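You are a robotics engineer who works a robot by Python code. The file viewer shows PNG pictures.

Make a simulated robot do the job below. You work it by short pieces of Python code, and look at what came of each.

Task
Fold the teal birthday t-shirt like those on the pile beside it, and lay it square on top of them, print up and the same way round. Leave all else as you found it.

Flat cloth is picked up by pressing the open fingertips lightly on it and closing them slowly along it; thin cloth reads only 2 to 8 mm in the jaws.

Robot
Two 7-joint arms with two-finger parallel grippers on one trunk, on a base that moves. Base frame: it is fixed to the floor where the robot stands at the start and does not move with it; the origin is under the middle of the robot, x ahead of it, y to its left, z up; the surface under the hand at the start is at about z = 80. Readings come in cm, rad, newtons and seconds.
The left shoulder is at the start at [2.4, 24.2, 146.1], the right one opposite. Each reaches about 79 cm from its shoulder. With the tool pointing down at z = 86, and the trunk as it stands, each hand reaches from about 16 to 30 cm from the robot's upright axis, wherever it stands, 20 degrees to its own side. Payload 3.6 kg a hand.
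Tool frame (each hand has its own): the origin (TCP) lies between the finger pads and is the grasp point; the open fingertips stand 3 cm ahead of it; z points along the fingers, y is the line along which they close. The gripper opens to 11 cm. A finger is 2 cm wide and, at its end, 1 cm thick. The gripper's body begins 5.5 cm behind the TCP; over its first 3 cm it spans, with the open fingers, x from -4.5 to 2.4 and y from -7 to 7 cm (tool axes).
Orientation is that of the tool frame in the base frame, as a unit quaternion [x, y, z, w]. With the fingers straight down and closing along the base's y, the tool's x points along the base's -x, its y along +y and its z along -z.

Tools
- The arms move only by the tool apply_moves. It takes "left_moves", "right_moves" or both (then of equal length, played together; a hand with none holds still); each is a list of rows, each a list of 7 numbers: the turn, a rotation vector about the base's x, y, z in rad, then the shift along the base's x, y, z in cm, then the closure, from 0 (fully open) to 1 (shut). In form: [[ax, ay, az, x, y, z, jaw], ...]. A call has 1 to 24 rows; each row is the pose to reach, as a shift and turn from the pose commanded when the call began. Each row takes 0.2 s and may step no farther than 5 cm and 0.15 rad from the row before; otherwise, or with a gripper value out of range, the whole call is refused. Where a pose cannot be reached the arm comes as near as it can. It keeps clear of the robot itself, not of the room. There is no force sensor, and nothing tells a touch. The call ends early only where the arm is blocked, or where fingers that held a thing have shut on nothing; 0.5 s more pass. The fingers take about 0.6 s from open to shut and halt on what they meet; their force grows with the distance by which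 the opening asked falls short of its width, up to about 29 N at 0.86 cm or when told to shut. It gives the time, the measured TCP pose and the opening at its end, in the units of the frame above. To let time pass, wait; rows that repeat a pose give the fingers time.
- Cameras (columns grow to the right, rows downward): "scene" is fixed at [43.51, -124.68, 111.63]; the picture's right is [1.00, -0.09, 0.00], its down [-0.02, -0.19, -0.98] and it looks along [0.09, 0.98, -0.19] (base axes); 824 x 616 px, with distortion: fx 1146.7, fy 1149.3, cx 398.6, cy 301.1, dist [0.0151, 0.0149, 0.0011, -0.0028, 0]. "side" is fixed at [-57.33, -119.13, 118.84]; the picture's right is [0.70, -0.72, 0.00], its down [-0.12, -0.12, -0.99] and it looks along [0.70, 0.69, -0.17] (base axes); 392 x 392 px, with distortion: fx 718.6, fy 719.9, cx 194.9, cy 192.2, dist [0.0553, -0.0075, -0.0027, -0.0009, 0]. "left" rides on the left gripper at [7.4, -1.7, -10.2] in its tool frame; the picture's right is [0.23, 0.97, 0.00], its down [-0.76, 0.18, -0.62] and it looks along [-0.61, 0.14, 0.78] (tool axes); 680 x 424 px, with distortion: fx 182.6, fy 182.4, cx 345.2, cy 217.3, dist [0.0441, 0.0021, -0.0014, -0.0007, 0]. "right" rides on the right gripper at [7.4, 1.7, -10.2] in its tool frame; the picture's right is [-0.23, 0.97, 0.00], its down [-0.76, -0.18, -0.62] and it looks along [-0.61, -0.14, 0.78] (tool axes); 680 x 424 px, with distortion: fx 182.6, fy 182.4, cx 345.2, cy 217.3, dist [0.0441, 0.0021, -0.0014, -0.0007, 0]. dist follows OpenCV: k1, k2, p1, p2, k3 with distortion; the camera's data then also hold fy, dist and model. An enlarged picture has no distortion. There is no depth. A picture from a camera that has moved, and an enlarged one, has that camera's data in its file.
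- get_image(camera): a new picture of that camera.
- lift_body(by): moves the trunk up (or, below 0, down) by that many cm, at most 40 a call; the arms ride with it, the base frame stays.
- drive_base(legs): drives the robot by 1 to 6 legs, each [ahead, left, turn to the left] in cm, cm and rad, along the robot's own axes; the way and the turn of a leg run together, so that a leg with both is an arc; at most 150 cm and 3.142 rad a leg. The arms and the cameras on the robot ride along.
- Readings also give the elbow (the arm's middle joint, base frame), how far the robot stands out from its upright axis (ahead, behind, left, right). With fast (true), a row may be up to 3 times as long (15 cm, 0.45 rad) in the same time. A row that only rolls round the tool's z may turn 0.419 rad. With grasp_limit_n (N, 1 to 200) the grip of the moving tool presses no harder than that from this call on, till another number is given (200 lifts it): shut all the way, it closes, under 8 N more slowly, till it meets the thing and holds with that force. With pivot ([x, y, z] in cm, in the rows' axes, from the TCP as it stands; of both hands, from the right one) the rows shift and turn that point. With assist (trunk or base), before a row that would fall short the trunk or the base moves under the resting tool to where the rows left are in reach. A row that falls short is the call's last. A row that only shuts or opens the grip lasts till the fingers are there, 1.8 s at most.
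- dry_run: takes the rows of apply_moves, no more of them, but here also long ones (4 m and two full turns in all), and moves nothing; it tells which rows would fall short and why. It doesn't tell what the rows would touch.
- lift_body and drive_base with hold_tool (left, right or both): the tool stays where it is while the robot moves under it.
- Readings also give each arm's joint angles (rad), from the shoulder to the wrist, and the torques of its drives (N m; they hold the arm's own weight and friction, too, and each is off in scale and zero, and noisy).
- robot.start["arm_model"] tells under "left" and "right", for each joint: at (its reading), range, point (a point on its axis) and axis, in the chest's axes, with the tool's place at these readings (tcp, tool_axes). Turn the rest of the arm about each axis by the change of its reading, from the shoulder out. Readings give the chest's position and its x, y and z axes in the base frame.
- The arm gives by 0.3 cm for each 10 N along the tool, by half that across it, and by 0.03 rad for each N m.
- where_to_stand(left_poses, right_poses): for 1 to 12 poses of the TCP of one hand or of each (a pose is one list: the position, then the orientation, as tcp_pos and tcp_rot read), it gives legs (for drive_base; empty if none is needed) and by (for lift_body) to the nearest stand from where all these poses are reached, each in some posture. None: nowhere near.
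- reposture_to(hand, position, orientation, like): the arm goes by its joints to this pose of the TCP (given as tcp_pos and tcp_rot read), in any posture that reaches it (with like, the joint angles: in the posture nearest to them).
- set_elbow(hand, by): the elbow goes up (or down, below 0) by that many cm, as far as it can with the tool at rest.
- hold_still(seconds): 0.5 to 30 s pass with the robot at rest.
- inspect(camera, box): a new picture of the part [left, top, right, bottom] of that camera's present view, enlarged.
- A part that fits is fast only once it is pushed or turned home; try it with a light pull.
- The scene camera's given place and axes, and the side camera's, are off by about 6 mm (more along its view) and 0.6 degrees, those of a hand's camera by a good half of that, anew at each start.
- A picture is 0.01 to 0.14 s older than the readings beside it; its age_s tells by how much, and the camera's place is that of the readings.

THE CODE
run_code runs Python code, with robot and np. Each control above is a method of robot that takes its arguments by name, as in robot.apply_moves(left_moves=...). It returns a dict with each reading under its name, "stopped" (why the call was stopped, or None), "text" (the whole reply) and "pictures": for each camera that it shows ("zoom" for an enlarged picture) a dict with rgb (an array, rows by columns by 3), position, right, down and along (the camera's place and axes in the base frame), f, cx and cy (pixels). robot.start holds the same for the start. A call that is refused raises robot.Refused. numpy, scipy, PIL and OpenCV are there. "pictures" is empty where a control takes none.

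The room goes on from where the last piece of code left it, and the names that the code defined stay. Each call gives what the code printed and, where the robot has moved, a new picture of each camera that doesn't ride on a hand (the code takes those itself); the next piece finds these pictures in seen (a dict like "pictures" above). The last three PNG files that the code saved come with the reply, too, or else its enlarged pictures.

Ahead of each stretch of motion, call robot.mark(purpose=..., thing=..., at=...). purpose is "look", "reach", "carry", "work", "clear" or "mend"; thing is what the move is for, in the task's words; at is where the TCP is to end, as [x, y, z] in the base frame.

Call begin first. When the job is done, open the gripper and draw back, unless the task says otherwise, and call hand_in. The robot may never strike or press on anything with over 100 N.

Request:
begin()

```text
The code runs in /workdir/runs/start0.
time: 0.0
left_tcp_pos: [34.6, -1.76, 104.04]
left_tcp_rot: [0.001, 1.0, 0.0, -0.003]
left_gripper_width: 11.0
left_joint angles: [0.356, -0.115, -0.771, 1.525, 1.051, -2.358, 1.689]
left_joint torques: [10.0, -6.01, 1.47, 5.58, 0.0, 0.03, -0.05]
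left_elbow: [14.71, 18.6, 117.91]
right_tcp_pos: [34.95, -31.77, 99.33]
right_tcp_rot: [-0.002, 1.0, 0.002, -0.004]
right_gripper_width: 11.0
right_joint angles: [0.094, -0.075, 0.318, 1.723, 2.244, 2.236, 2.007]
right_joint torques: [8.27, 1.39, -1.02, 6.21, 0.01, 0.06, -0.01]
right_elbow: [7.69, -22.7, 115.31]
trunk travel left (down, up): [-57.5, 18.8]
robot x, y, heading: [0.16, -0.05, 0.003]
stands out: [41.0, 28.0, 30.0, 39.0]
chest position: [0.42, 0.0, 146.13]
chest axes: [[0.9999, 0.0, -0.0107], [0.0, 1.0, 0.0001], [0.0107, -0.0001, 0.9999]]
at 0 s; pictures: scene, side
```

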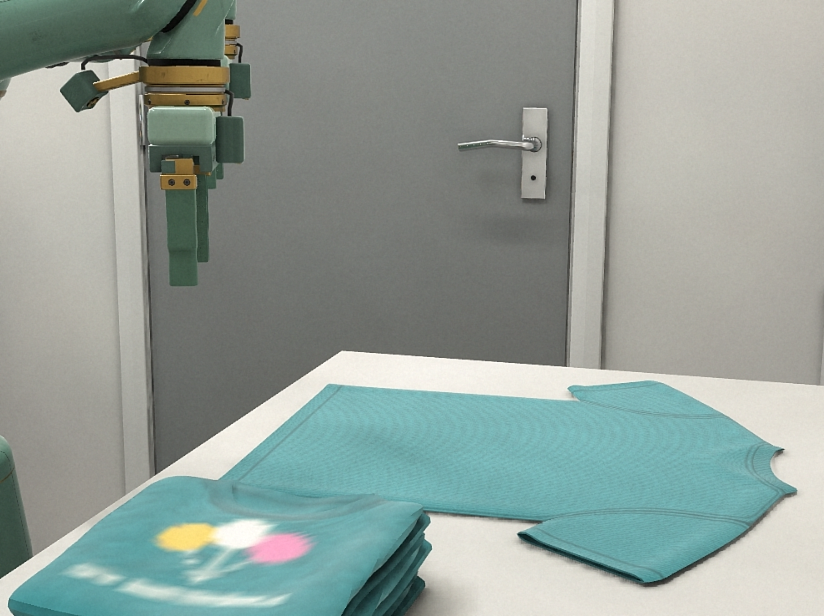

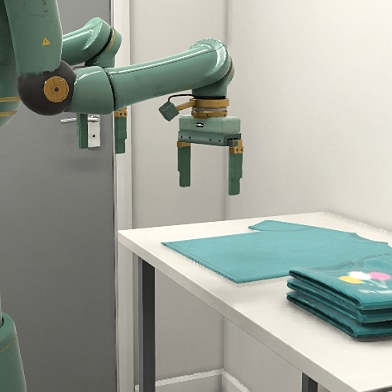

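```python
from PIL import Image
import cv2, json
print(robot.start.keys())
for k,v in robot.start.items():
    if k not in ('pictures','text'): print(k, v)
def save(p,name,scale=1):
    im=Image.fromarray(p['rgb'])
    if scale!=1: im=im.resize((int(im.width*scale),int(im.height*scale)),Image.LANCZOS)
    im.save(name)
L0=robot.get_image(camera='left')['pictures']['left']
R0=robot.get_image(camera='right')['pictures']['right']
print({k:v for k,v in L0.items() if k!='rgb'})
print({k:v for k,v in R0.items() if k!='rgb'})
S0=robot.start['pictures']['scene']; D0=robot.start['pictures']['side']
print({k:v for k,v in S0.items() if k!='rgb'})
save(L0,'L0.png',2); save(R0,'R0.png',2)
```

```text
dict_keys(['stopped', 'text', 'time', 'left_tcp_pos', 'left_tcp_rot', 'left_gripper_width', 'left_joint angles', 'left_joint torques', 'left_elbow', 'right_tcp_pos', 'right_tcp_rot', 'right_gripper_width', 'right_joint angles', 'right_joint torques', 'right_elbow', 'trunk travel left (down, up)', 'robot x, y, heading', 'stands out', 'chest position', 'chest axes', 'pictures', 'arm_model'])
stopped None
time 0.0
left_tcp_pos [34.6, -1.76, 104.04]
left_tcp_rot [0.001, 1.0, 0.0, -0.003]
left_gripper_width 11.0
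left_joint angles [0.356, -0.115, -0.771, 1.525, 1.051, -2.358, 1.689]
left_joint torques [10.0, -6.01, 1.47, 5.58, 0.0, 0.03, -0.05]
left_elbow [14.71, 18.6, 117.91]
right_tcp_pos [34.95, -31.77, 99.33]
right_tcp_rot [-0.002, 1.0, 0.002, -0.004]
right_gripper_width 11.0
right_joint angles [0.094, -0.075, 0.318, 1.723, 2.244, 2.236, 2.007]
right_joint torques [8.27, 1.39, -1.02, 6.21, 0.01, 0.06, -0.01]
right_elbow [7.69, -22.7, 115.31]
trunk travel left (down, up) [-57.5, 18.8]
robot x, y, heading [0.16, -0.05, 0.003]
stands out [41.0, 28.0, 30.0, 39.0]
chest position [0.42, 0.0, 146.13]
chest axes [[0.9999, 0.0, -0.0107], [0.0, 1.0, 0.0001], [0.0107, -0.0001, 0.9999]]
arm_model {'left': {'at': [0.35517, -0.11502, -0.77109, 1.52612, 1.05086, -2.35759, 1.69], 'range': [[-1.15192, 2.96706], [-0.40143, 2.56563], [-2.56563, 2.56563], [0.03491, 2.51327], [-2.86234, 2.86234], [-2.86234, 2.86234], [-3.00197, 3.00197]], 'point': [[1.96, 17.38, 0.02], [1.96, 24.19, 0.02], [5.19, 23.11, -8.69], [14.62, 18.59, -28.09], [21.62, 11.92, -28.24], [34.53, -1.72, -22.7], [34.55, -1.72, -28.2]], 'axis': [[0.0, -1.0, 0.0001], [0.9375, 0.0, 0.3481], [-0.3458, 0.1148, 0.9313], [-0.682, -0.7124, -0.1654], [-0.6593, 0.6967, -0.2827], [-0.8611, 0.1049, 0.4975], [-0.0032, -0.0003, 1.0]], 'slides': [False, False, False, False, False, False, False], 'tcp': [34.6, -1.72, -41.7], 'tool_axes': [[-1.0, 0.0024, -0.0032], [0.0024, 1.0, 0.0003], [0.0032, 0.0003, -1.0]]}, 'right': {'at': [0.0939, -0.0747, 0.31678, 1.72264, 2.2438, 2.23612, 2.00695], 'range': [[-1.15192, 2.96706], [-0.40143, 2.56563], [-2.56563, 2.56563], [0.03491, 2.51327], [-2.86234, 2.86234], [-2.86234, 2.86234], [-3.00197, 3.00197]], 'point': [[1.96, -17.35, 0.03], [1.96, -24.16, 0.03], [2.84, -23.46, -9.26], [7.65, -22.73, -30.75], [16.84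, -25.59, -31.6], [34.92, -31.83, -27.38], [34.95, -31.81, -32.88]], 'axis': [[0.0, -1.0, 0.0001], [-0.9956, 0.0, -0.094], [0.0938, 0.0746, -0.9928], [-0.3035, -0.9476, -0.0999], [0.9231, -0.3184, 0.2156], [0.7854, 0.3704, -0.496], [0.0041, 0.0027, -1.0]], 'slides': [False, False, False, False, False, False, False], 'tcp': [35.0, -31.77, -46.38], 'tool_axes': [[-1.0, -0.0042, -0.0041], [-0.0042, 1.0, 0.0026], [0.0041, 0.0027, -1.0]]}}
{'position': array([ 27.2 ,  -3.47, 114.28]), 'right': array([-0.2256,  0.9742,  0.0026]), 'down': array([0.7664, 0.1758, 0.6178]), 'along': array([ 0.6015,  0.1413, -0.7863]), 'f': 182.6, 'cx': 345.2, 'cy': 217.3, 'fy': 182.4, 'dist': array([ 0.0441,  0.0021, -0.0014, -0.0007,  0.    ]), 'model': 'radial', 'age_s': 0.025}
{'position': array([ 27.6 , -30.15, 109.59]), 'right': array([0.2225, 0.975 , 0.0019]), 'down': array([ 0.7664, -0.176 ,  0.6178]), 'along': array([ 0.6027, -0.136 , -0.7863]), 'f': 182.6, 'cx': 345.2, 'cy': 217.3, 'fy': 182.4, 'dist': array([ 0.0441,  0.0021, -0.0014, -0.0007,  0.    ]), 'model': 'radial', 'age_s': 0.035}
{'position': array([  43.51, -124.68,  111.63]), 'right': array([ 0.9961, -0.0879,  0.    ]), 'down': array([-0.0166, -0.1876, -0.9821]), 'along': array([ 0.0863,  0.9783, -0.1883]), 'f': 1146.7, 'cx': 398.6, 'cy': 301.1, 'fy': 1149.3, 'dist': array([ 0.0151,  0.0149,  0.0011, -0.0028,  0.    ]), 'model': 'radial', 'age_s': 0.103}
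at 0 s; pictures: L0.png, R0.png
```

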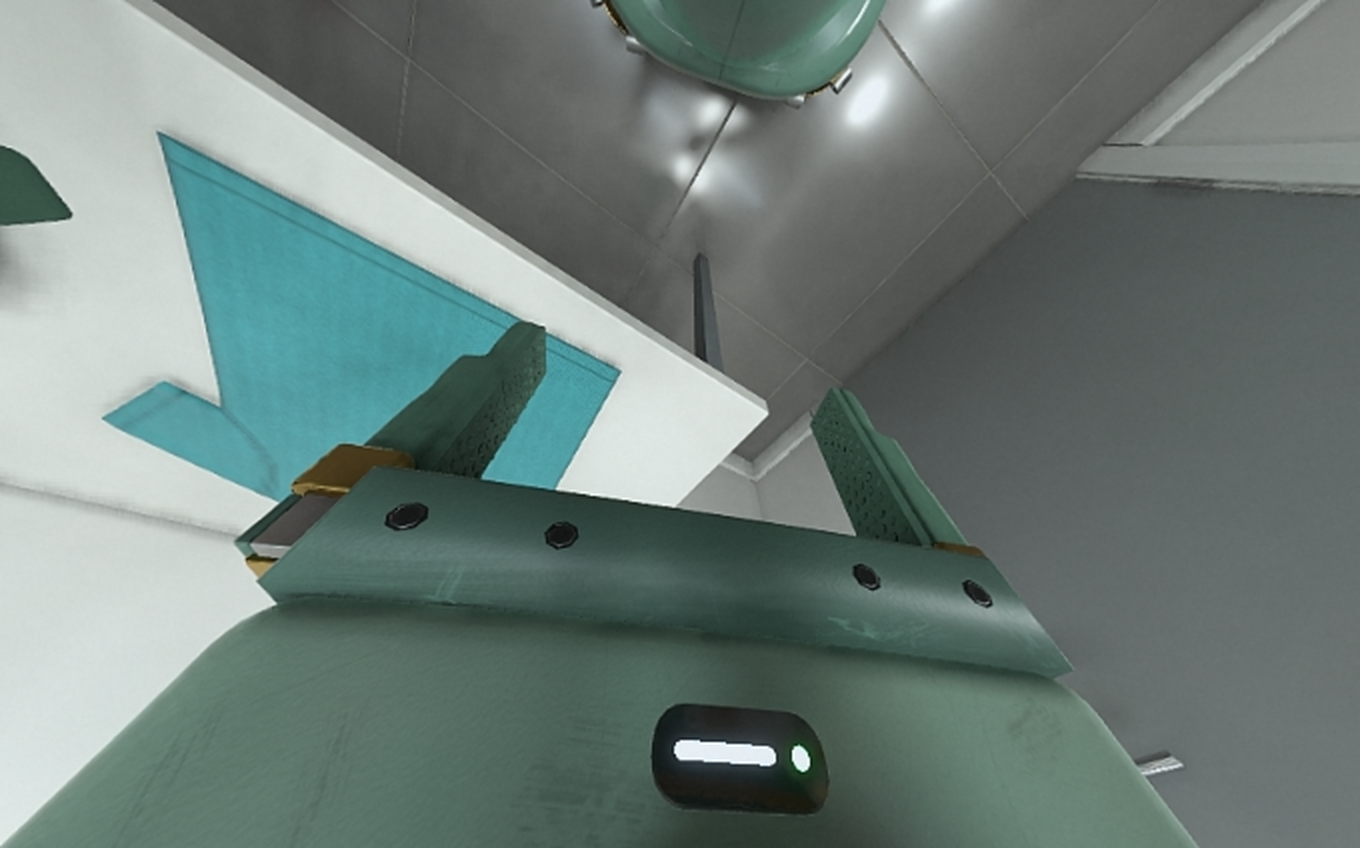

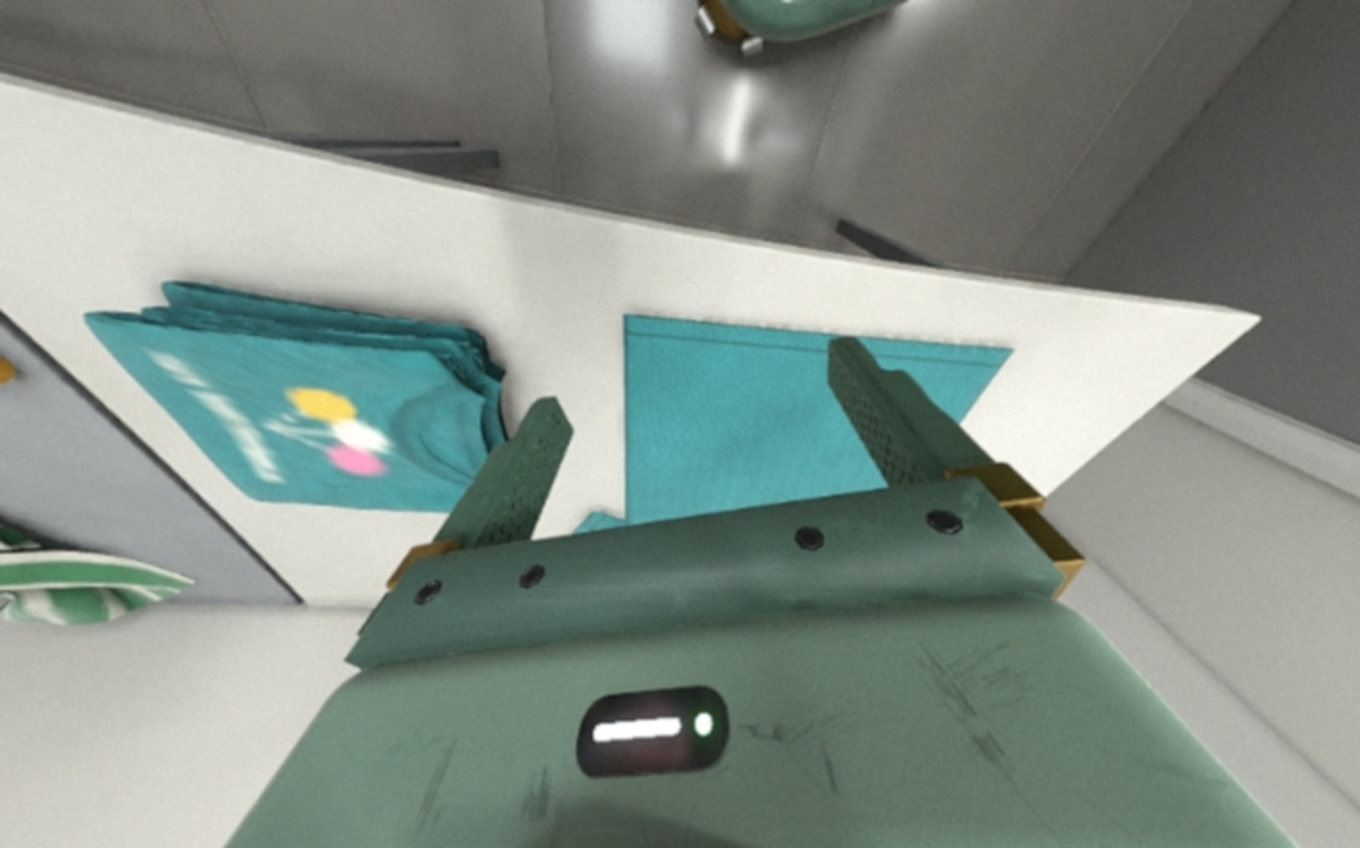

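```python
def K(p):
    return np.array([[p['f'],0,p['cx']],[0,p.get('fy',p['f']),p['cy']],[0,0,1.]]), np.array(p.get('dist',np.zeros(5)),float)
def Rm(p): return np.array([p['right'],p['down'],p['along']],float)
def proj(p,X):
    X=np.atleast_2d(np.array(X,float)); Xc=(X-p['position'])@Rm(p).T
    k,d=K(p)
    x=Xc[:,0]/Xc[:,2]; y=Xc[:,1]/Xc[:,2]; r2=x*x+y*y
    rad=1+d[0]*r2+d[1]*r2**2+d[4]*r2**3
    xd=x*rad+2*d[2]*x*y+d[3]*(r2+2*x*x); yd=y*rad+d[2]*(r2+2*y*y)+2*d[3]*x*y
    uv=np.stack([k[0,0]*xd+k[0,2],k[1,1]*yd+k[1,2]],1)
    uv[Xc[:,2]<=0.1]=-1e4
    return uv
def ray(p,u,v):
    k,d=K(p)
    n=cv2.undistortPointsIter(np.array([[[u,v]]],float),k,d,None,None,(cv2.TERM_CRITERIA_COUNT|cv2.TERM_CRITERIA_EPS,100,1e-9))[0,0]
    r=Rm(p).T@np.array([n[0],n[1],1.]); return r/np.linalg.norm(r)
def onz(p,u,v,z):
    r=ray(p,u,v); t=(z-p['position'][2])/r[2]; return p['position']+t*r
def tri(obs):
    A=np.zeros((3,3));b=np.zeros(3)
    for p,u,v in obs:
        r=ray(p,u,v);M=np.eye(3)-np.outer(r,r);A+=M;b+=M@p['position']
    X=np.linalg.solve(A,b)
    res=[np.linalg.norm(np.cross(X-p['position'],ray(p,u,v))) for p,u,v in obs]
    return X,np.round(res,2)
def ortho(p,z,xr=(20,110),yr=(-85,35),s=10,grid=True):
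    # picture: up = +x, left = +y
    xs=np.arange(xr[1],xr[0],-1/s); ys=np.arange(yr[1],yr[0],-1/s)
    XX,YY=np.meshgrid(xs,ys,indexing='ij')
    uv=proj(p,np.stack([XX.ravel(),YY.ravel(),np.full(XX.size,z)],1)).astype(np.float32)
    im=cv2.remap(p['rgb'],uv[:,0].reshape(XX.shape),uv[:,1].reshape(XX.shape),cv2.INTER_CUBIC)
    im=np.ascontiguousarray(im)
    if grid:
        for x in range(int(np.ceil(xr[0]/10))*10,int(xr[1])+1,10):
            r=int((xr[1]-x)*s); cv2.line(im,(0,r),(im.shape[1],r),(255,60,60),1); cv2.putText(im,str(x),(2,r-2),0,0.45,(255,255,0),1)
        for y in range(int(np.ceil(yr[0]/10))*10,int(yr[1])+1,10):
            c=int((yr[1]-y)*s); cv2.line(im,(c,0),(c,im.shape[0]),(255,60,60),1); cv2.putText(im,str(y),(c+2,12),0,0.45,(255,255,0),1)
    return im
print('hemL',tri([(S0,329,384),(D0,161,242),(L0,310,186),(R0,506.5,174.5)]))
print('hemR',tri([(D0,237,282),(L0,79.5,66),(R0,312.5,157.5)]))
print('table corner',tri([(S0,342,351),(D0,118,231),(L0,384,203),(R0,630,159)]))
print('sleeveR',tri([(S0,518,533),(L0,81.5,190.5)]),tri([(S0,650,584),(L0,51.5,209)]))
Image.fromarray(ortho(S0,80)).save('oS.png')
Image.fromarray(ortho(R0,80)).save('oR.png')
Image.fromarray(ortho(L0,80)).save('oL.png')
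```

```text
hemL (array([46.8398222 , -6.72953272, 80.56358538]), array([0.53, 0.61, 0.43, 0.37]))
hemR (array([ 36.50393226, -37.59355319,  80.77893721]), array([0.33, 0.51, 0.26]))
table corner (array([48.51298913, 10.01554675, 80.01848436]), array([0.3 , 0.66, 0.97, 0.6 ]))
sleeveR (array([ 58.51509159, -49.34941656,  80.30332014]), array([0.13, 0.13])) (array([ 65.42797474, -57.71455072,  79.97427399]), array([0.19, 0.19]))
at 0 s; pictures: oS.png, oR.png, oL.png
```

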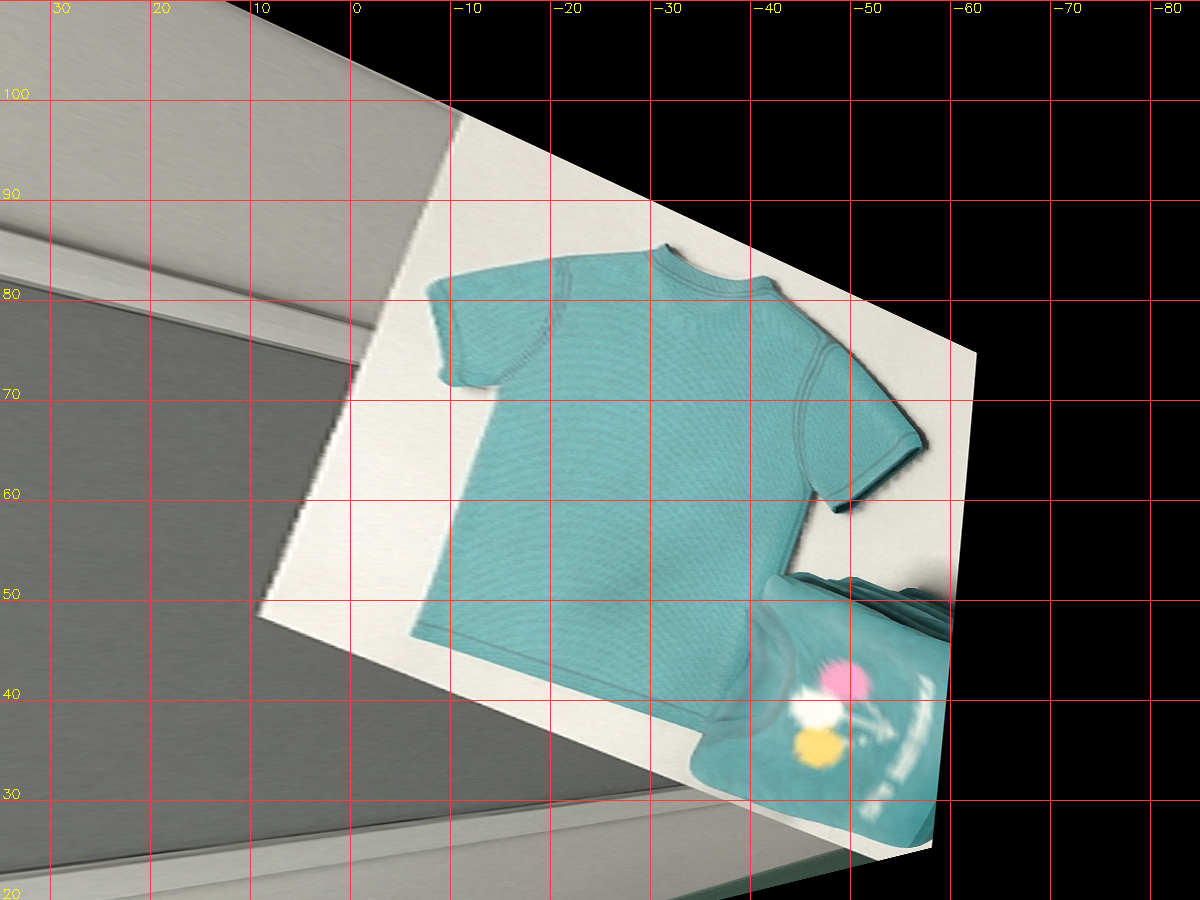

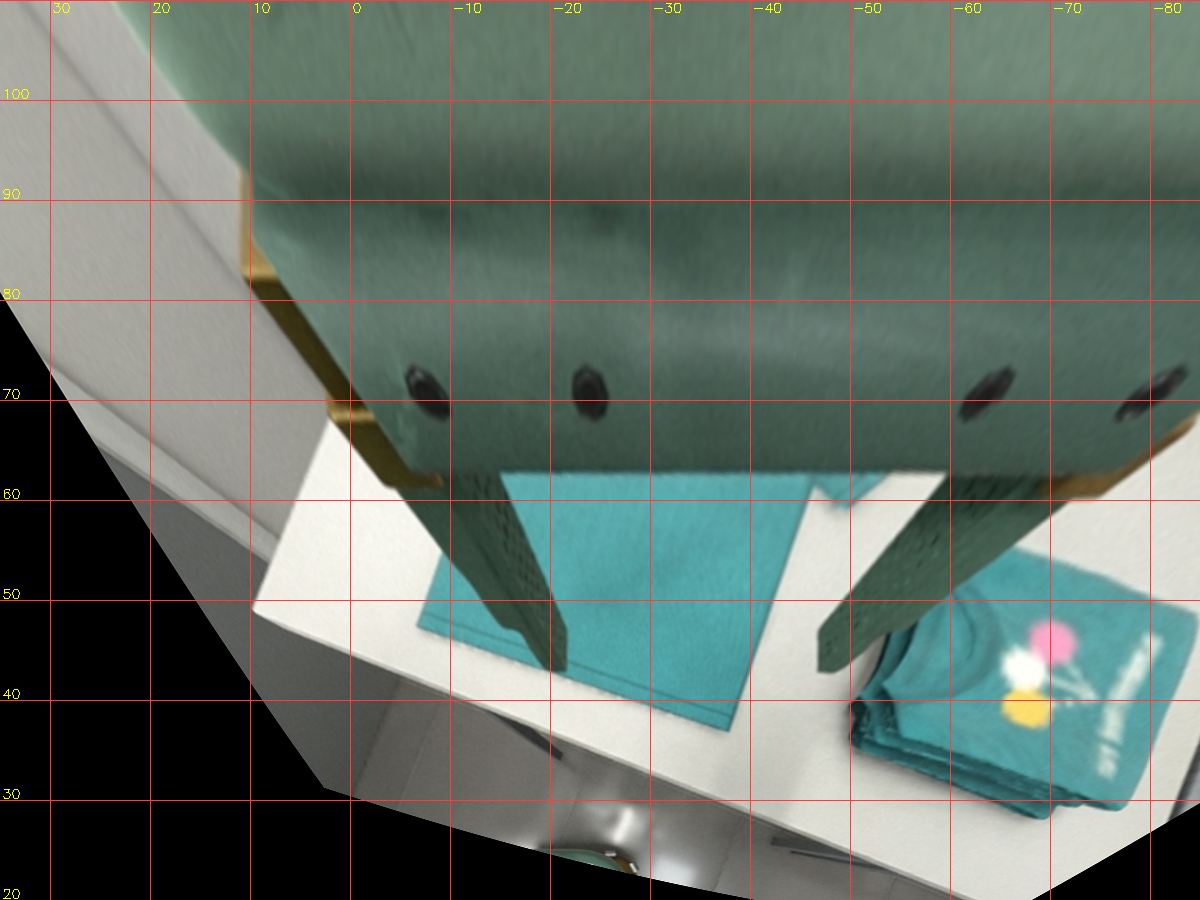

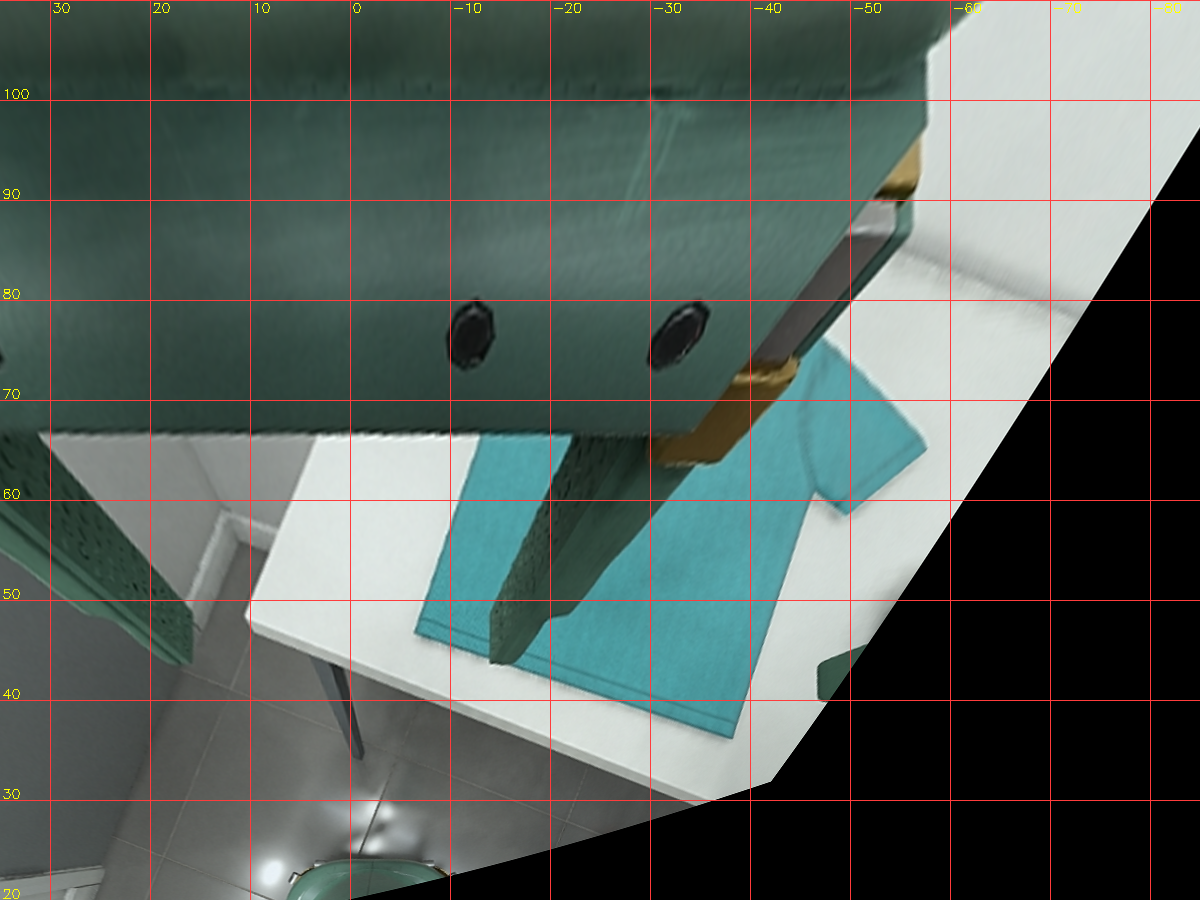

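```python
def insp(cam,box,name):
    p=robot.inspect(camera=cam,box=box)['pictures']['zoom']; save(p,name); return p
Z1=insp('scene',[0,440,240,616],'z1.png')
Z2=insp('scene',[220,440,460,616],'z2.png')
Z3=insp('side',[272,240,392,360],'z3.png')
print(Z1['rgb'].shape,Z3['rgb'].shape)
```

```text
(613, 824, 3) (392, 392, 3)
at 0 s; pictures: z1.png, z2.png, z3.png
```

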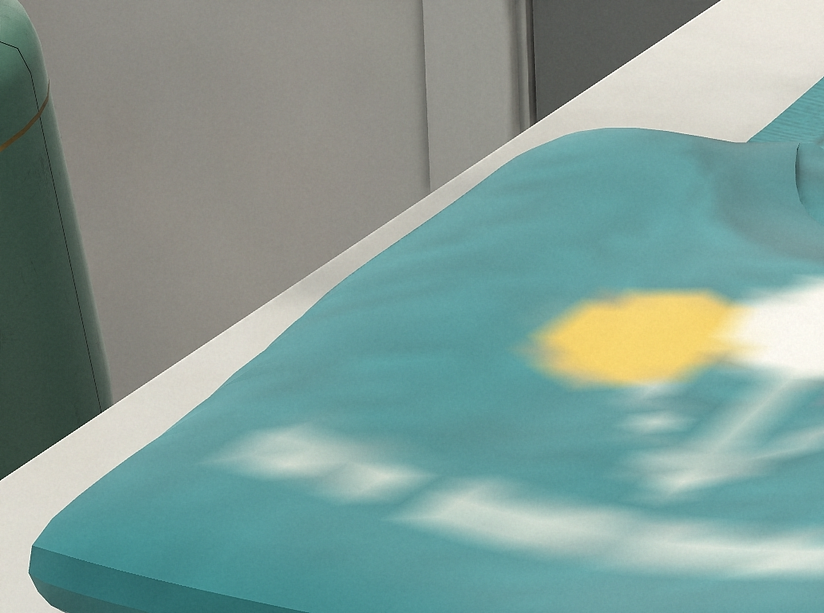

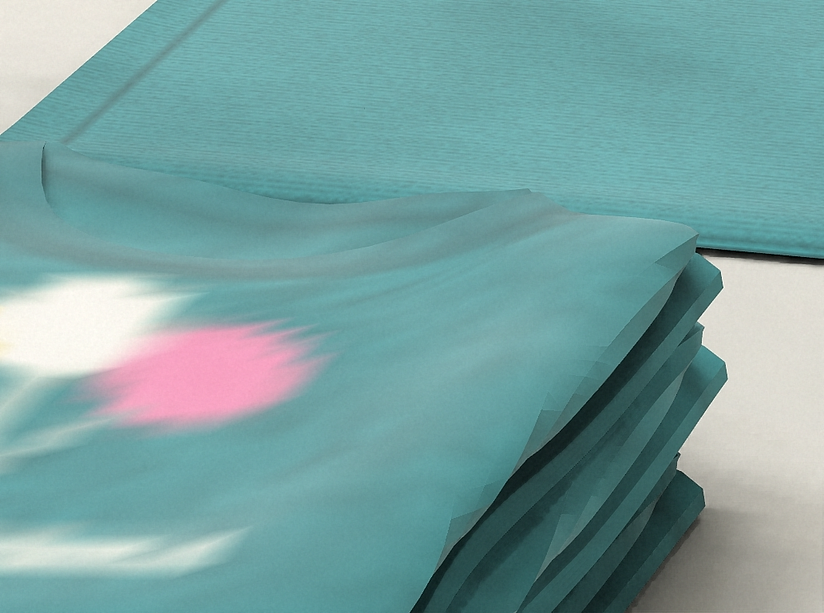

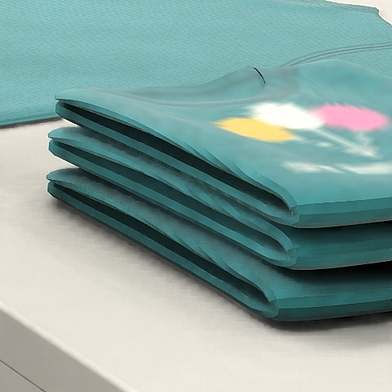

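```python
Z4=insp('right',[30,120,280,280],'z4.png')
Z5=insp('scene',[500,360,824,616],'z5.png')
Z6=insp('side',[110,190,392,392],'z6.png')
```

```text
at 0 s; pictures: z4.png, z5.png, z6.png
```

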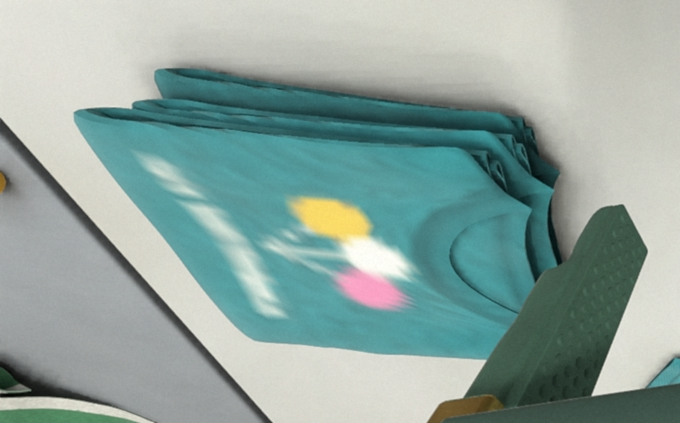

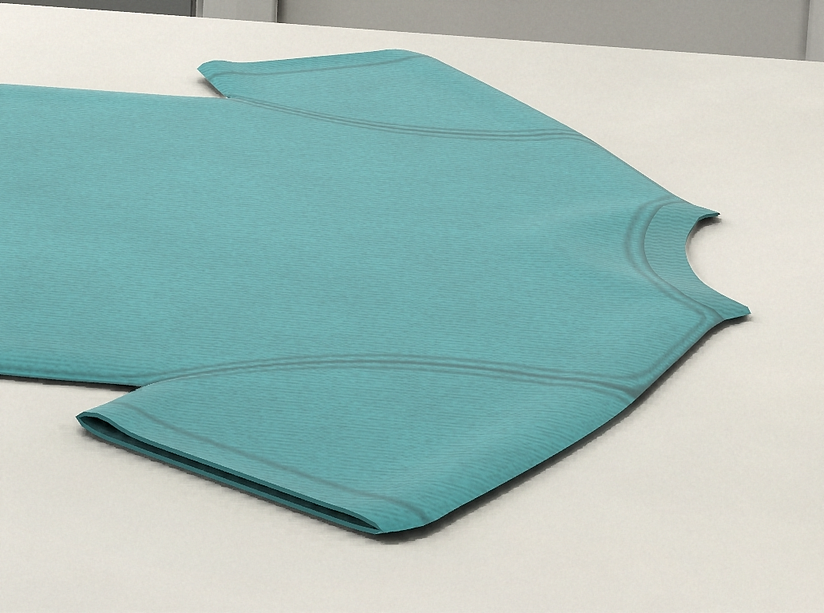

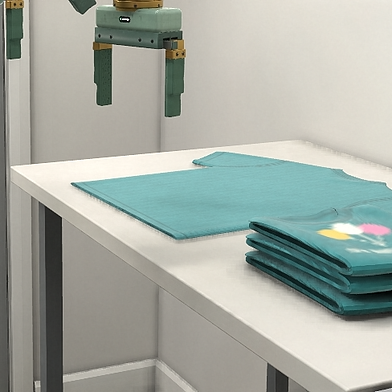

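```python
def blob(p,kind):
    im=p['rgb'].astype(float); r,g,b=im[...,0],im[...,1],im[...,2]
    if kind=='y': m=(r>190)&(g>150)&(b<140)&(r-b>70)
    else: m=(r>190)&(r-g>50)&(b>130)
    n,lab,st,c=cv2.connectedComponentsWithStats(m.astype(np.uint8))
    i=1+np.argmax(st[1:,4]); return c[i]
for k in 'yp':
    obs=[(p,*blob(p,k)) for p in (S0,Z3,Z4)]
    print(k,[o[1:] for o in obs],tri(obs), tri([obs[0],obs[2]]))
print('near-fold corner',tri([(Z1,33,550),(Z3,297,195),(Z4,76,113)]))
print('collar near',tri([(Z2,45,145),(Z3,255,67),(Z4,530,208)]))
print('bottom',tri([(Z3,277,302),(Z4,157,72)]))
Image.fromarray(ortho(Z4,86.5,xr=(20,60),yr=(-80,-40),s=20)).save('oR.png')
Image.fromarray(ortho(S0,86.5,xr=(20,60),yr=(-80,-40),s=20)).save('oS.png')
Z7=insp('side',[280,258,350,328],'z7.png')
```

```text
y [(np.float64(185.43757030371205), np.float64(536.5298087739033)), (np.float64(256.747591522158), np.float64(128.48554913294797)), (np.float64(331.5607429718876), np.float64(217.85692771084337))] (array([ 36.95937312, -60.69780104,  85.82736709]), array([0.31, 0.42, 0.27])) (array([ 36.86161677, -60.56156237,  85.59522273]), array([0.16, 0.16]))
p [(np.float64(278.6114897760467), np.float64(547.777994157741)), (np.float64(350.3907721280603), np.float64(117.11016949152543)), (np.float64(369.9214232765011), np.float64(289.24091919940696))] (array([ 42.27593226, -62.69578861,  85.748948  ]), array([0.24, 0.33, 0.18])) (array([ 42.22017137, -62.62772532,  85.56029939]), array([0.1, 0.1]))
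near-fold corner (array([ 28.77147535, -68.0021204 ,  85.9473658 ]), array([0.43, 0.58, 0.28]))
collar near (array([ 40.86763232, -53.72741031,  85.55120652]), array([1.96, 4.22, 3.85]))
bottom (array([ 28.27335234, -67.4723043 ,  81.61558127]), array([0.14, 0.14]))
at 0 s; pictures: oR.png, oS.png, z7.png
```

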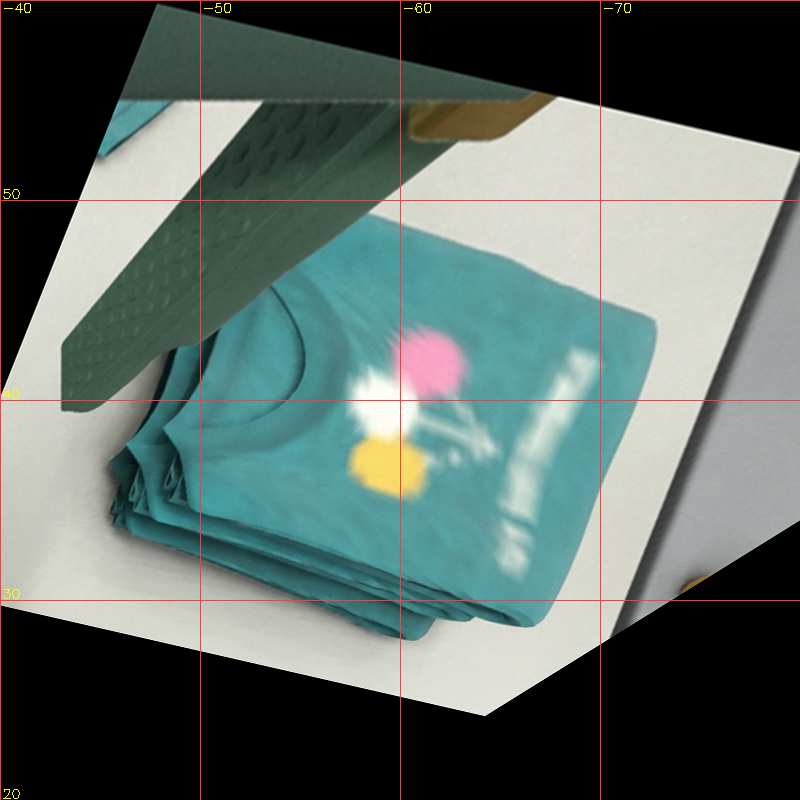

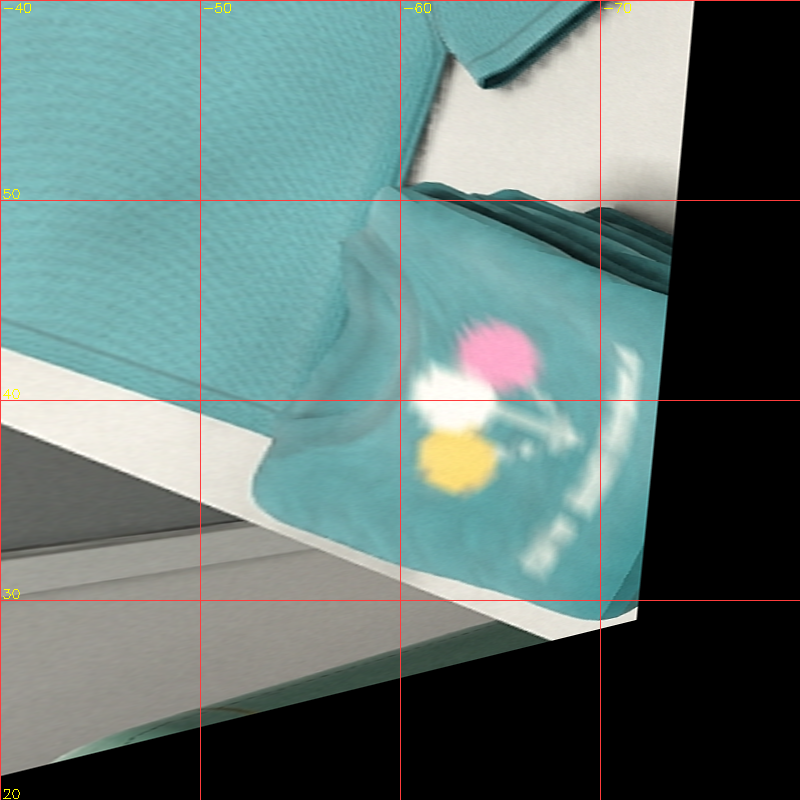

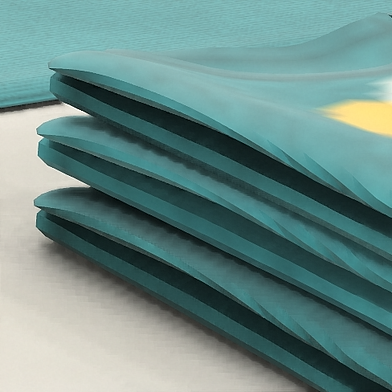

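```python
TH=np.radians(-18.3)
U=np.array([np.cos(TH),np.sin(TH),0]);V=np.array([-np.sin(TH),np.cos(TH),0]);Zv=np.array([0,0,1.])
def W(u,v,z): return u*U+v*V+z*Zv
def UV(X): X=np.array(X,float); return np.round(np.array([X@U,X@V,X[...,2]]).T,2)
def orthoS(p,z,ur=(35,100),vr=(-65,30),s=12,grid=5):
    us=np.arange(ur[1],ur[0],-1/s); vs=np.arange(vr[1],vr[0],-1/s)
    UU,VV=np.meshgrid(us,vs,indexing='ij')
    P=UU.ravel()[:,None]*U+VV.ravel()[:,None]*V+z*Zv
    uv=proj(p,P).astype(np.float32)
    im=np.ascontiguousarray(cv2.remap(p['rgb'],uv[:,0].reshape(UU.shape),uv[:,1].reshape(UU.shape),cv2.INTER_CUBIC))
    if grid:
        ov=im.copy()
        for x in range(int(np.ceil(ur[0]/grid))*grid,int(ur[1])+1,grid):
            r=int((ur[1]-x)*s); cv2.line(ov,(0,r),(im.shape[1],r),(255,60,60),1)
        for y in range(int(np.ceil(vr[0]/grid))*grid,int(vr[1])+1,grid):
            c=int((vr[1]-y)*s); cv2.line(ov,(c,0),(c,im.shape[0]),(255,60,60),1)
        im=cv2.addWeighted(im,0.6,ov,0.4,0)
        for x in range(int(np.ceil(ur[0]/grid))*grid,int(ur[1])+1,grid):
            r=int((ur[1]-x)*s); cv2.putText(im,str(x),(2,r-2),0,0.45,(200,0,200),1)
        for y in range(int(np.ceil(vr[0]/grid))*grid,int(vr[1])+1,grid):
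            c=int((vr[1]-y)*s); cv2.putText(im,str(y),(c+2,12),0,0.45,(200,0,200),1)
    return im
def sv(a,name): Image.fromarray(a).save(name)
sv(orthoS(S0,80.4),'a.png'); sv(orthoS(L0,80.4),'b.png'); 
sv(np.hstack([orthoS(Z4,85.7,ur=(40,75),vr=(-62,-30),s=20),orthoS(S0,85.7,ur=(40,75),vr=(-62,-30),s=20)]),'c.png')
from scipy.spatial.transform import Rotation as Rot
def down(yaw=0,tilt=0):
    # tool down, closing along V when yaw=0; tilt>0: fingers point forward (+U)
    return Rot.from_rotvec(TH*Zv)*Rot.from_rotvec([0,-tilt,0])*Rot.from_rotvec([0,0,yaw])*Rot.from_quat([0,1,0,0])
def pose(u,v,z,R): return list(W(u,v,z))+list(R.as_quat())
for tilt in (0,0.3,0.6):
    r=robot.where_to_stand(left_poses=[pose(82,15,83,down(0,tilt)),pose(82,-15,83,down(0,tilt))],right_poses=[pose(49,7,83,down()),pose(49,-8,83,down())])
    print(tilt,r['text'])
```

```text
0 legs: [[30.0, 30.0, 0.0], [0.0, 0.0, -1.571]]
by: -50.0
0.3 legs: [[7.5, -15.0, 0.0], [0.0, 0.0, -0.262]]
by: -50.0
0.6 legs: [[7.5, -15.0, 0.0], [0.0, 0.0, -0.262]]
by: -50.0
at 0 s; pictures: scene, side, a.png, b.png, c.png
```

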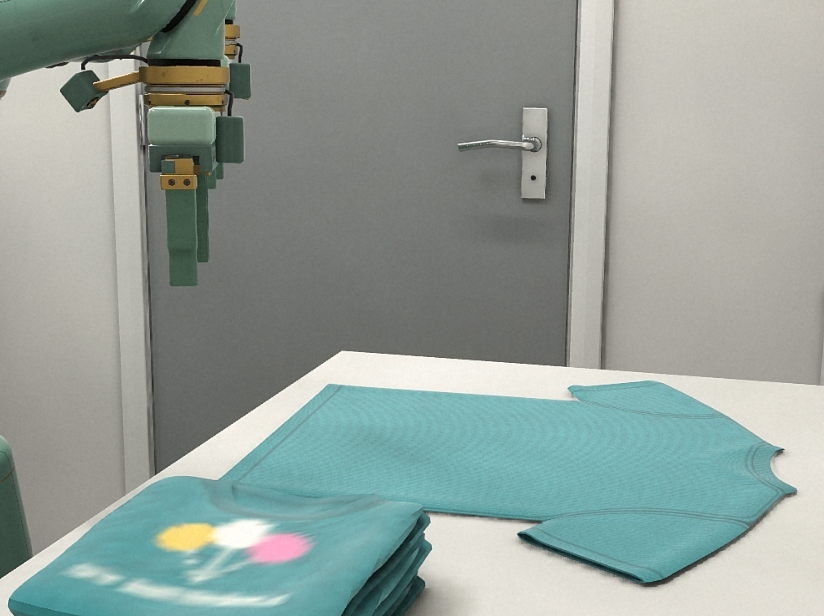

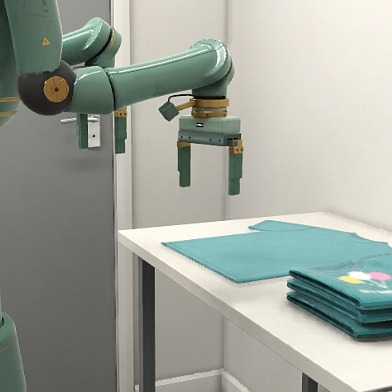

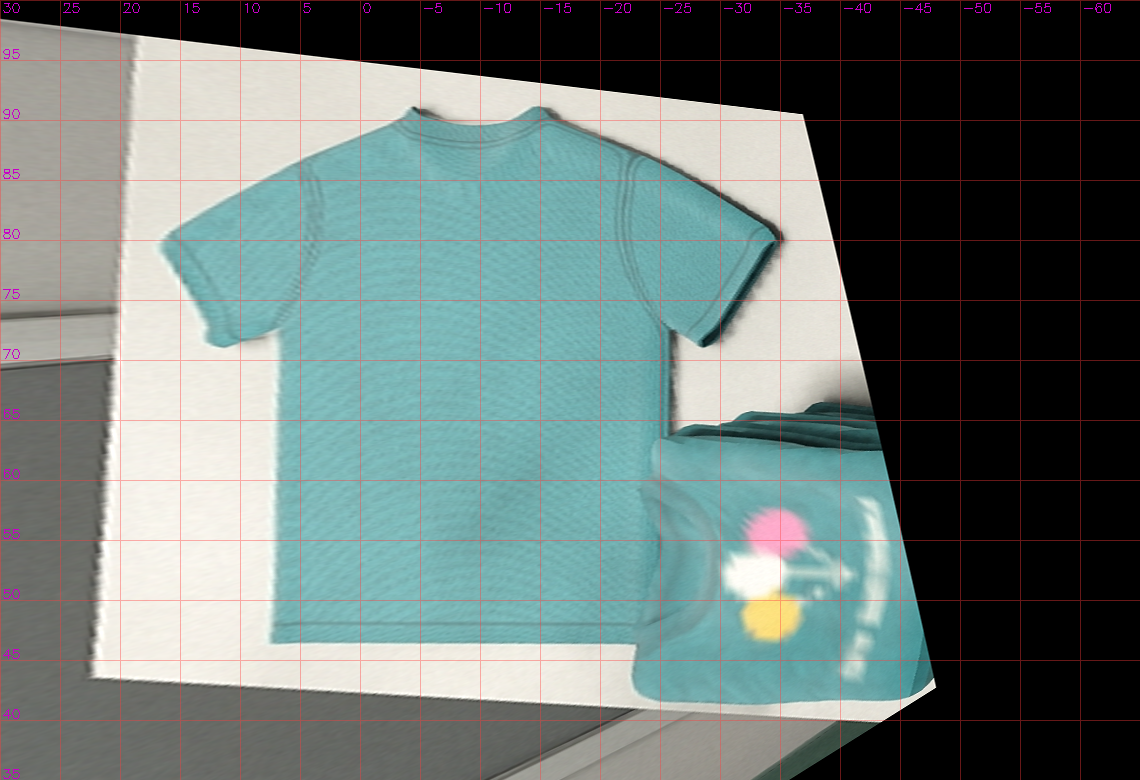

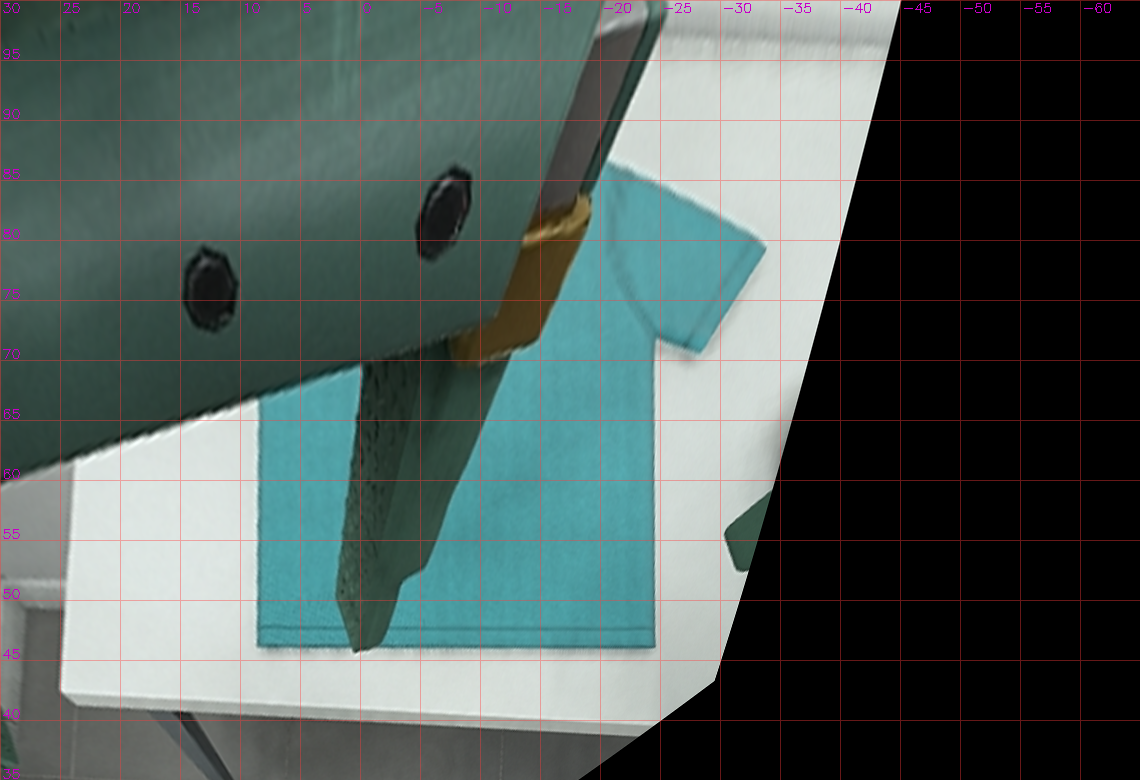

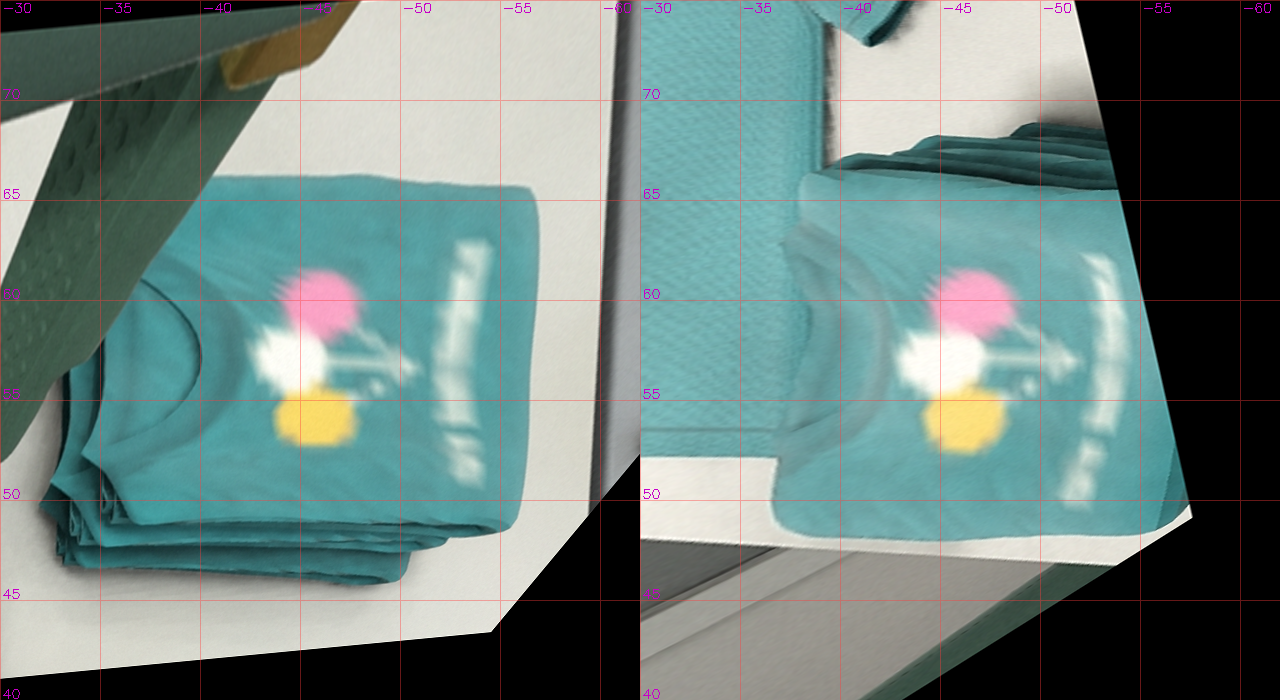

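```python
import time
AM=robot.start['arm_model']
def fk(hand,q):
    m=AM[hand]; R=np.eye(3); t=np.zeros(3); pts=[]; axs=[]
    for i in range(7):
        p=R@np.array(m['point'][i])+t; a=R@np.array(m['axis'][i]); a/=np.linalg.norm(a)
        pts.append(p); axs.append(a)
        Ri=Rot.from_rotvec(a*(q[i]-m['at'][i])).as_matrix()
        R=Ri@R; t=Ri@(t-p)+p
    return R@np.array(m['tcp'])+t, R@np.array(m['tool_axes']).T, np.array(pts), np.array(axs)
for h in ('left','right'):
    p,R,pts,axs=fk(h,AM[h]['at'])
    print(h,np.linalg.norm(pts[3]-pts[1]),np.linalg.norm(pts[5]-pts[3]),np.linalg.norm(p-pts[5]))
    p,R,pts,axs=fk(h,np.zeros(7)); print(np.round(pts,1),np.round(axs,2),np.round(p,1),np.round(R,2))
Rd=Rot.from_quat([0,1,0,0])
t0=time.time()
for x in (30,40,45,50,55,60,65,70,75,80,85):
    r=robot.where_to_stand(left_poses=[[x,24,83,0,1,0,0]])
    print(x,r['text'].replace('\n',' '),round(time.time()-t0,1))
```

```text
left 31.333810811964764 28.947474846694316 19.000128946930865
[[  2.   17.4   0. ]
 [  2.   24.2   0. ]
 [  2.   24.2  -9.3]
 [  4.9  24.2 -31.2]
 [  2.   24.2 -40.4]
 [  2.   24.2 -60. ]
 [  2.   24.2 -65.5]] [[ 0.   -1.    0.  ]
 [ 1.   -0.    0.  ]
 [-0.    0.    1.  ]
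 [-0.   -1.    0.  ]
 [-0.   -0.    1.  ]
 [-0.   -0.87  0.5 ]
 [-0.   -0.    1.  ]] [  2.   24.2 -79. ] [[-1.  0.  0.]
 [ 0.  1.  0.]
 [-0.  0. -1.]]
right 31.334157081370485 28.94511703206605 19.000263156072343
[[  2.  -17.4   0. ]
 [  2.  -24.2   0. ]
 [  2.  -24.2  -9.3]
 [  4.9 -24.2 -31.2]
 [  2.  -24.2 -40.4]
 [  2.  -24.2 -60. ]
 [  2.  -24.2 -65.5]] [[ 0.   -1.    0.  ]
 [-1.    0.   -0.  ]
 [ 0.   -0.   -1.  ]
 [-0.   -1.    0.  ]
 [ 0.   -0.   -1.  ]
 [ 0.   -0.87 -0.5 ]
 [ 0.   -0.   -1.  ]] [  2.  -24.2 -79. ] [[-1. -0.  0.]
 [-0.  1. -0.]
 [-0. -0. -1.]]
30 legs: [] by: -10.0 0.1
40 legs: [] by: -20.0 0.2
45 legs: [] by: -20.0 0.3
50 legs: [] by: -30.0 0.4
55 legs: [] by: -40.0 0.5
60 legs: [] by: -40.0 0.6
65 legs: [[7.5, 0.0, 0.0]] by: -40.0 0.7
70 legs: [[7.5, 0.0, 0.0]] by: -50.0 0.9
75 legs: [[15.0, 0.0, 0.0]] by: -40.0 1.0
80 legs: [[22.5, 0.0, 0.0]] by: -40.0 1.1
85 legs: [[15.0, 0.0, 0.0], [0.0, 0.0, -0.262]] by: -50.0 1.2
at 0 s; pictures: scene, side
```

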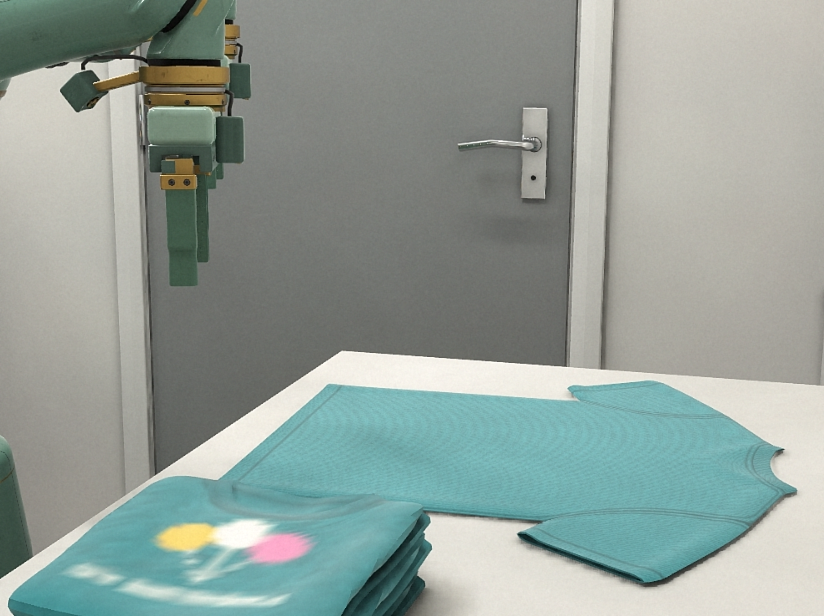

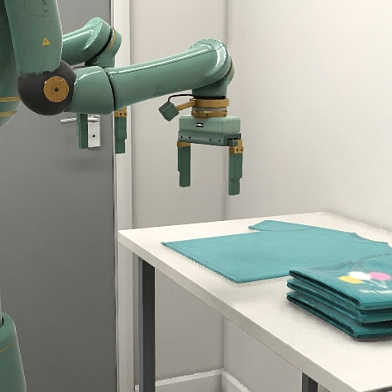

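```python
st=robot.start
for x,y,z in [(30,15,86),(38,15,86),(44,20,86),(50,20,95),(55,20,104),(60,20,120),(70,20,86)]:
    d=np.array([x,y,z])-np.array(st['left_tcp_pos'])
    r=robot.dry_run(left_moves=[[0,0,0,*d,0]])
    print((x,y,z),r['text'])
print([k for k in r])
```

```text
(30, 15, 86) every row is in reach
(38, 15, 86) every row is in reach
(44, 20, 86) every row is in reach
(50, 20, 95) every row is in reach
(55, 20, 104) every row is in reach
(60, 20, 120) every row is in reach
(70, 20, 86) left hand would fall short: row 1 (row 1: the arm is stretched; short by 23.9 cm and 0.0 rad; the last pose is in reach with the trunk moved by -50.0 cm; with assist the robot looks for a place from which the rows are in reach)
['stopped', 'text', 'left hand would fall short', 'pictures']
at 0 s; pictures: scene, side
```

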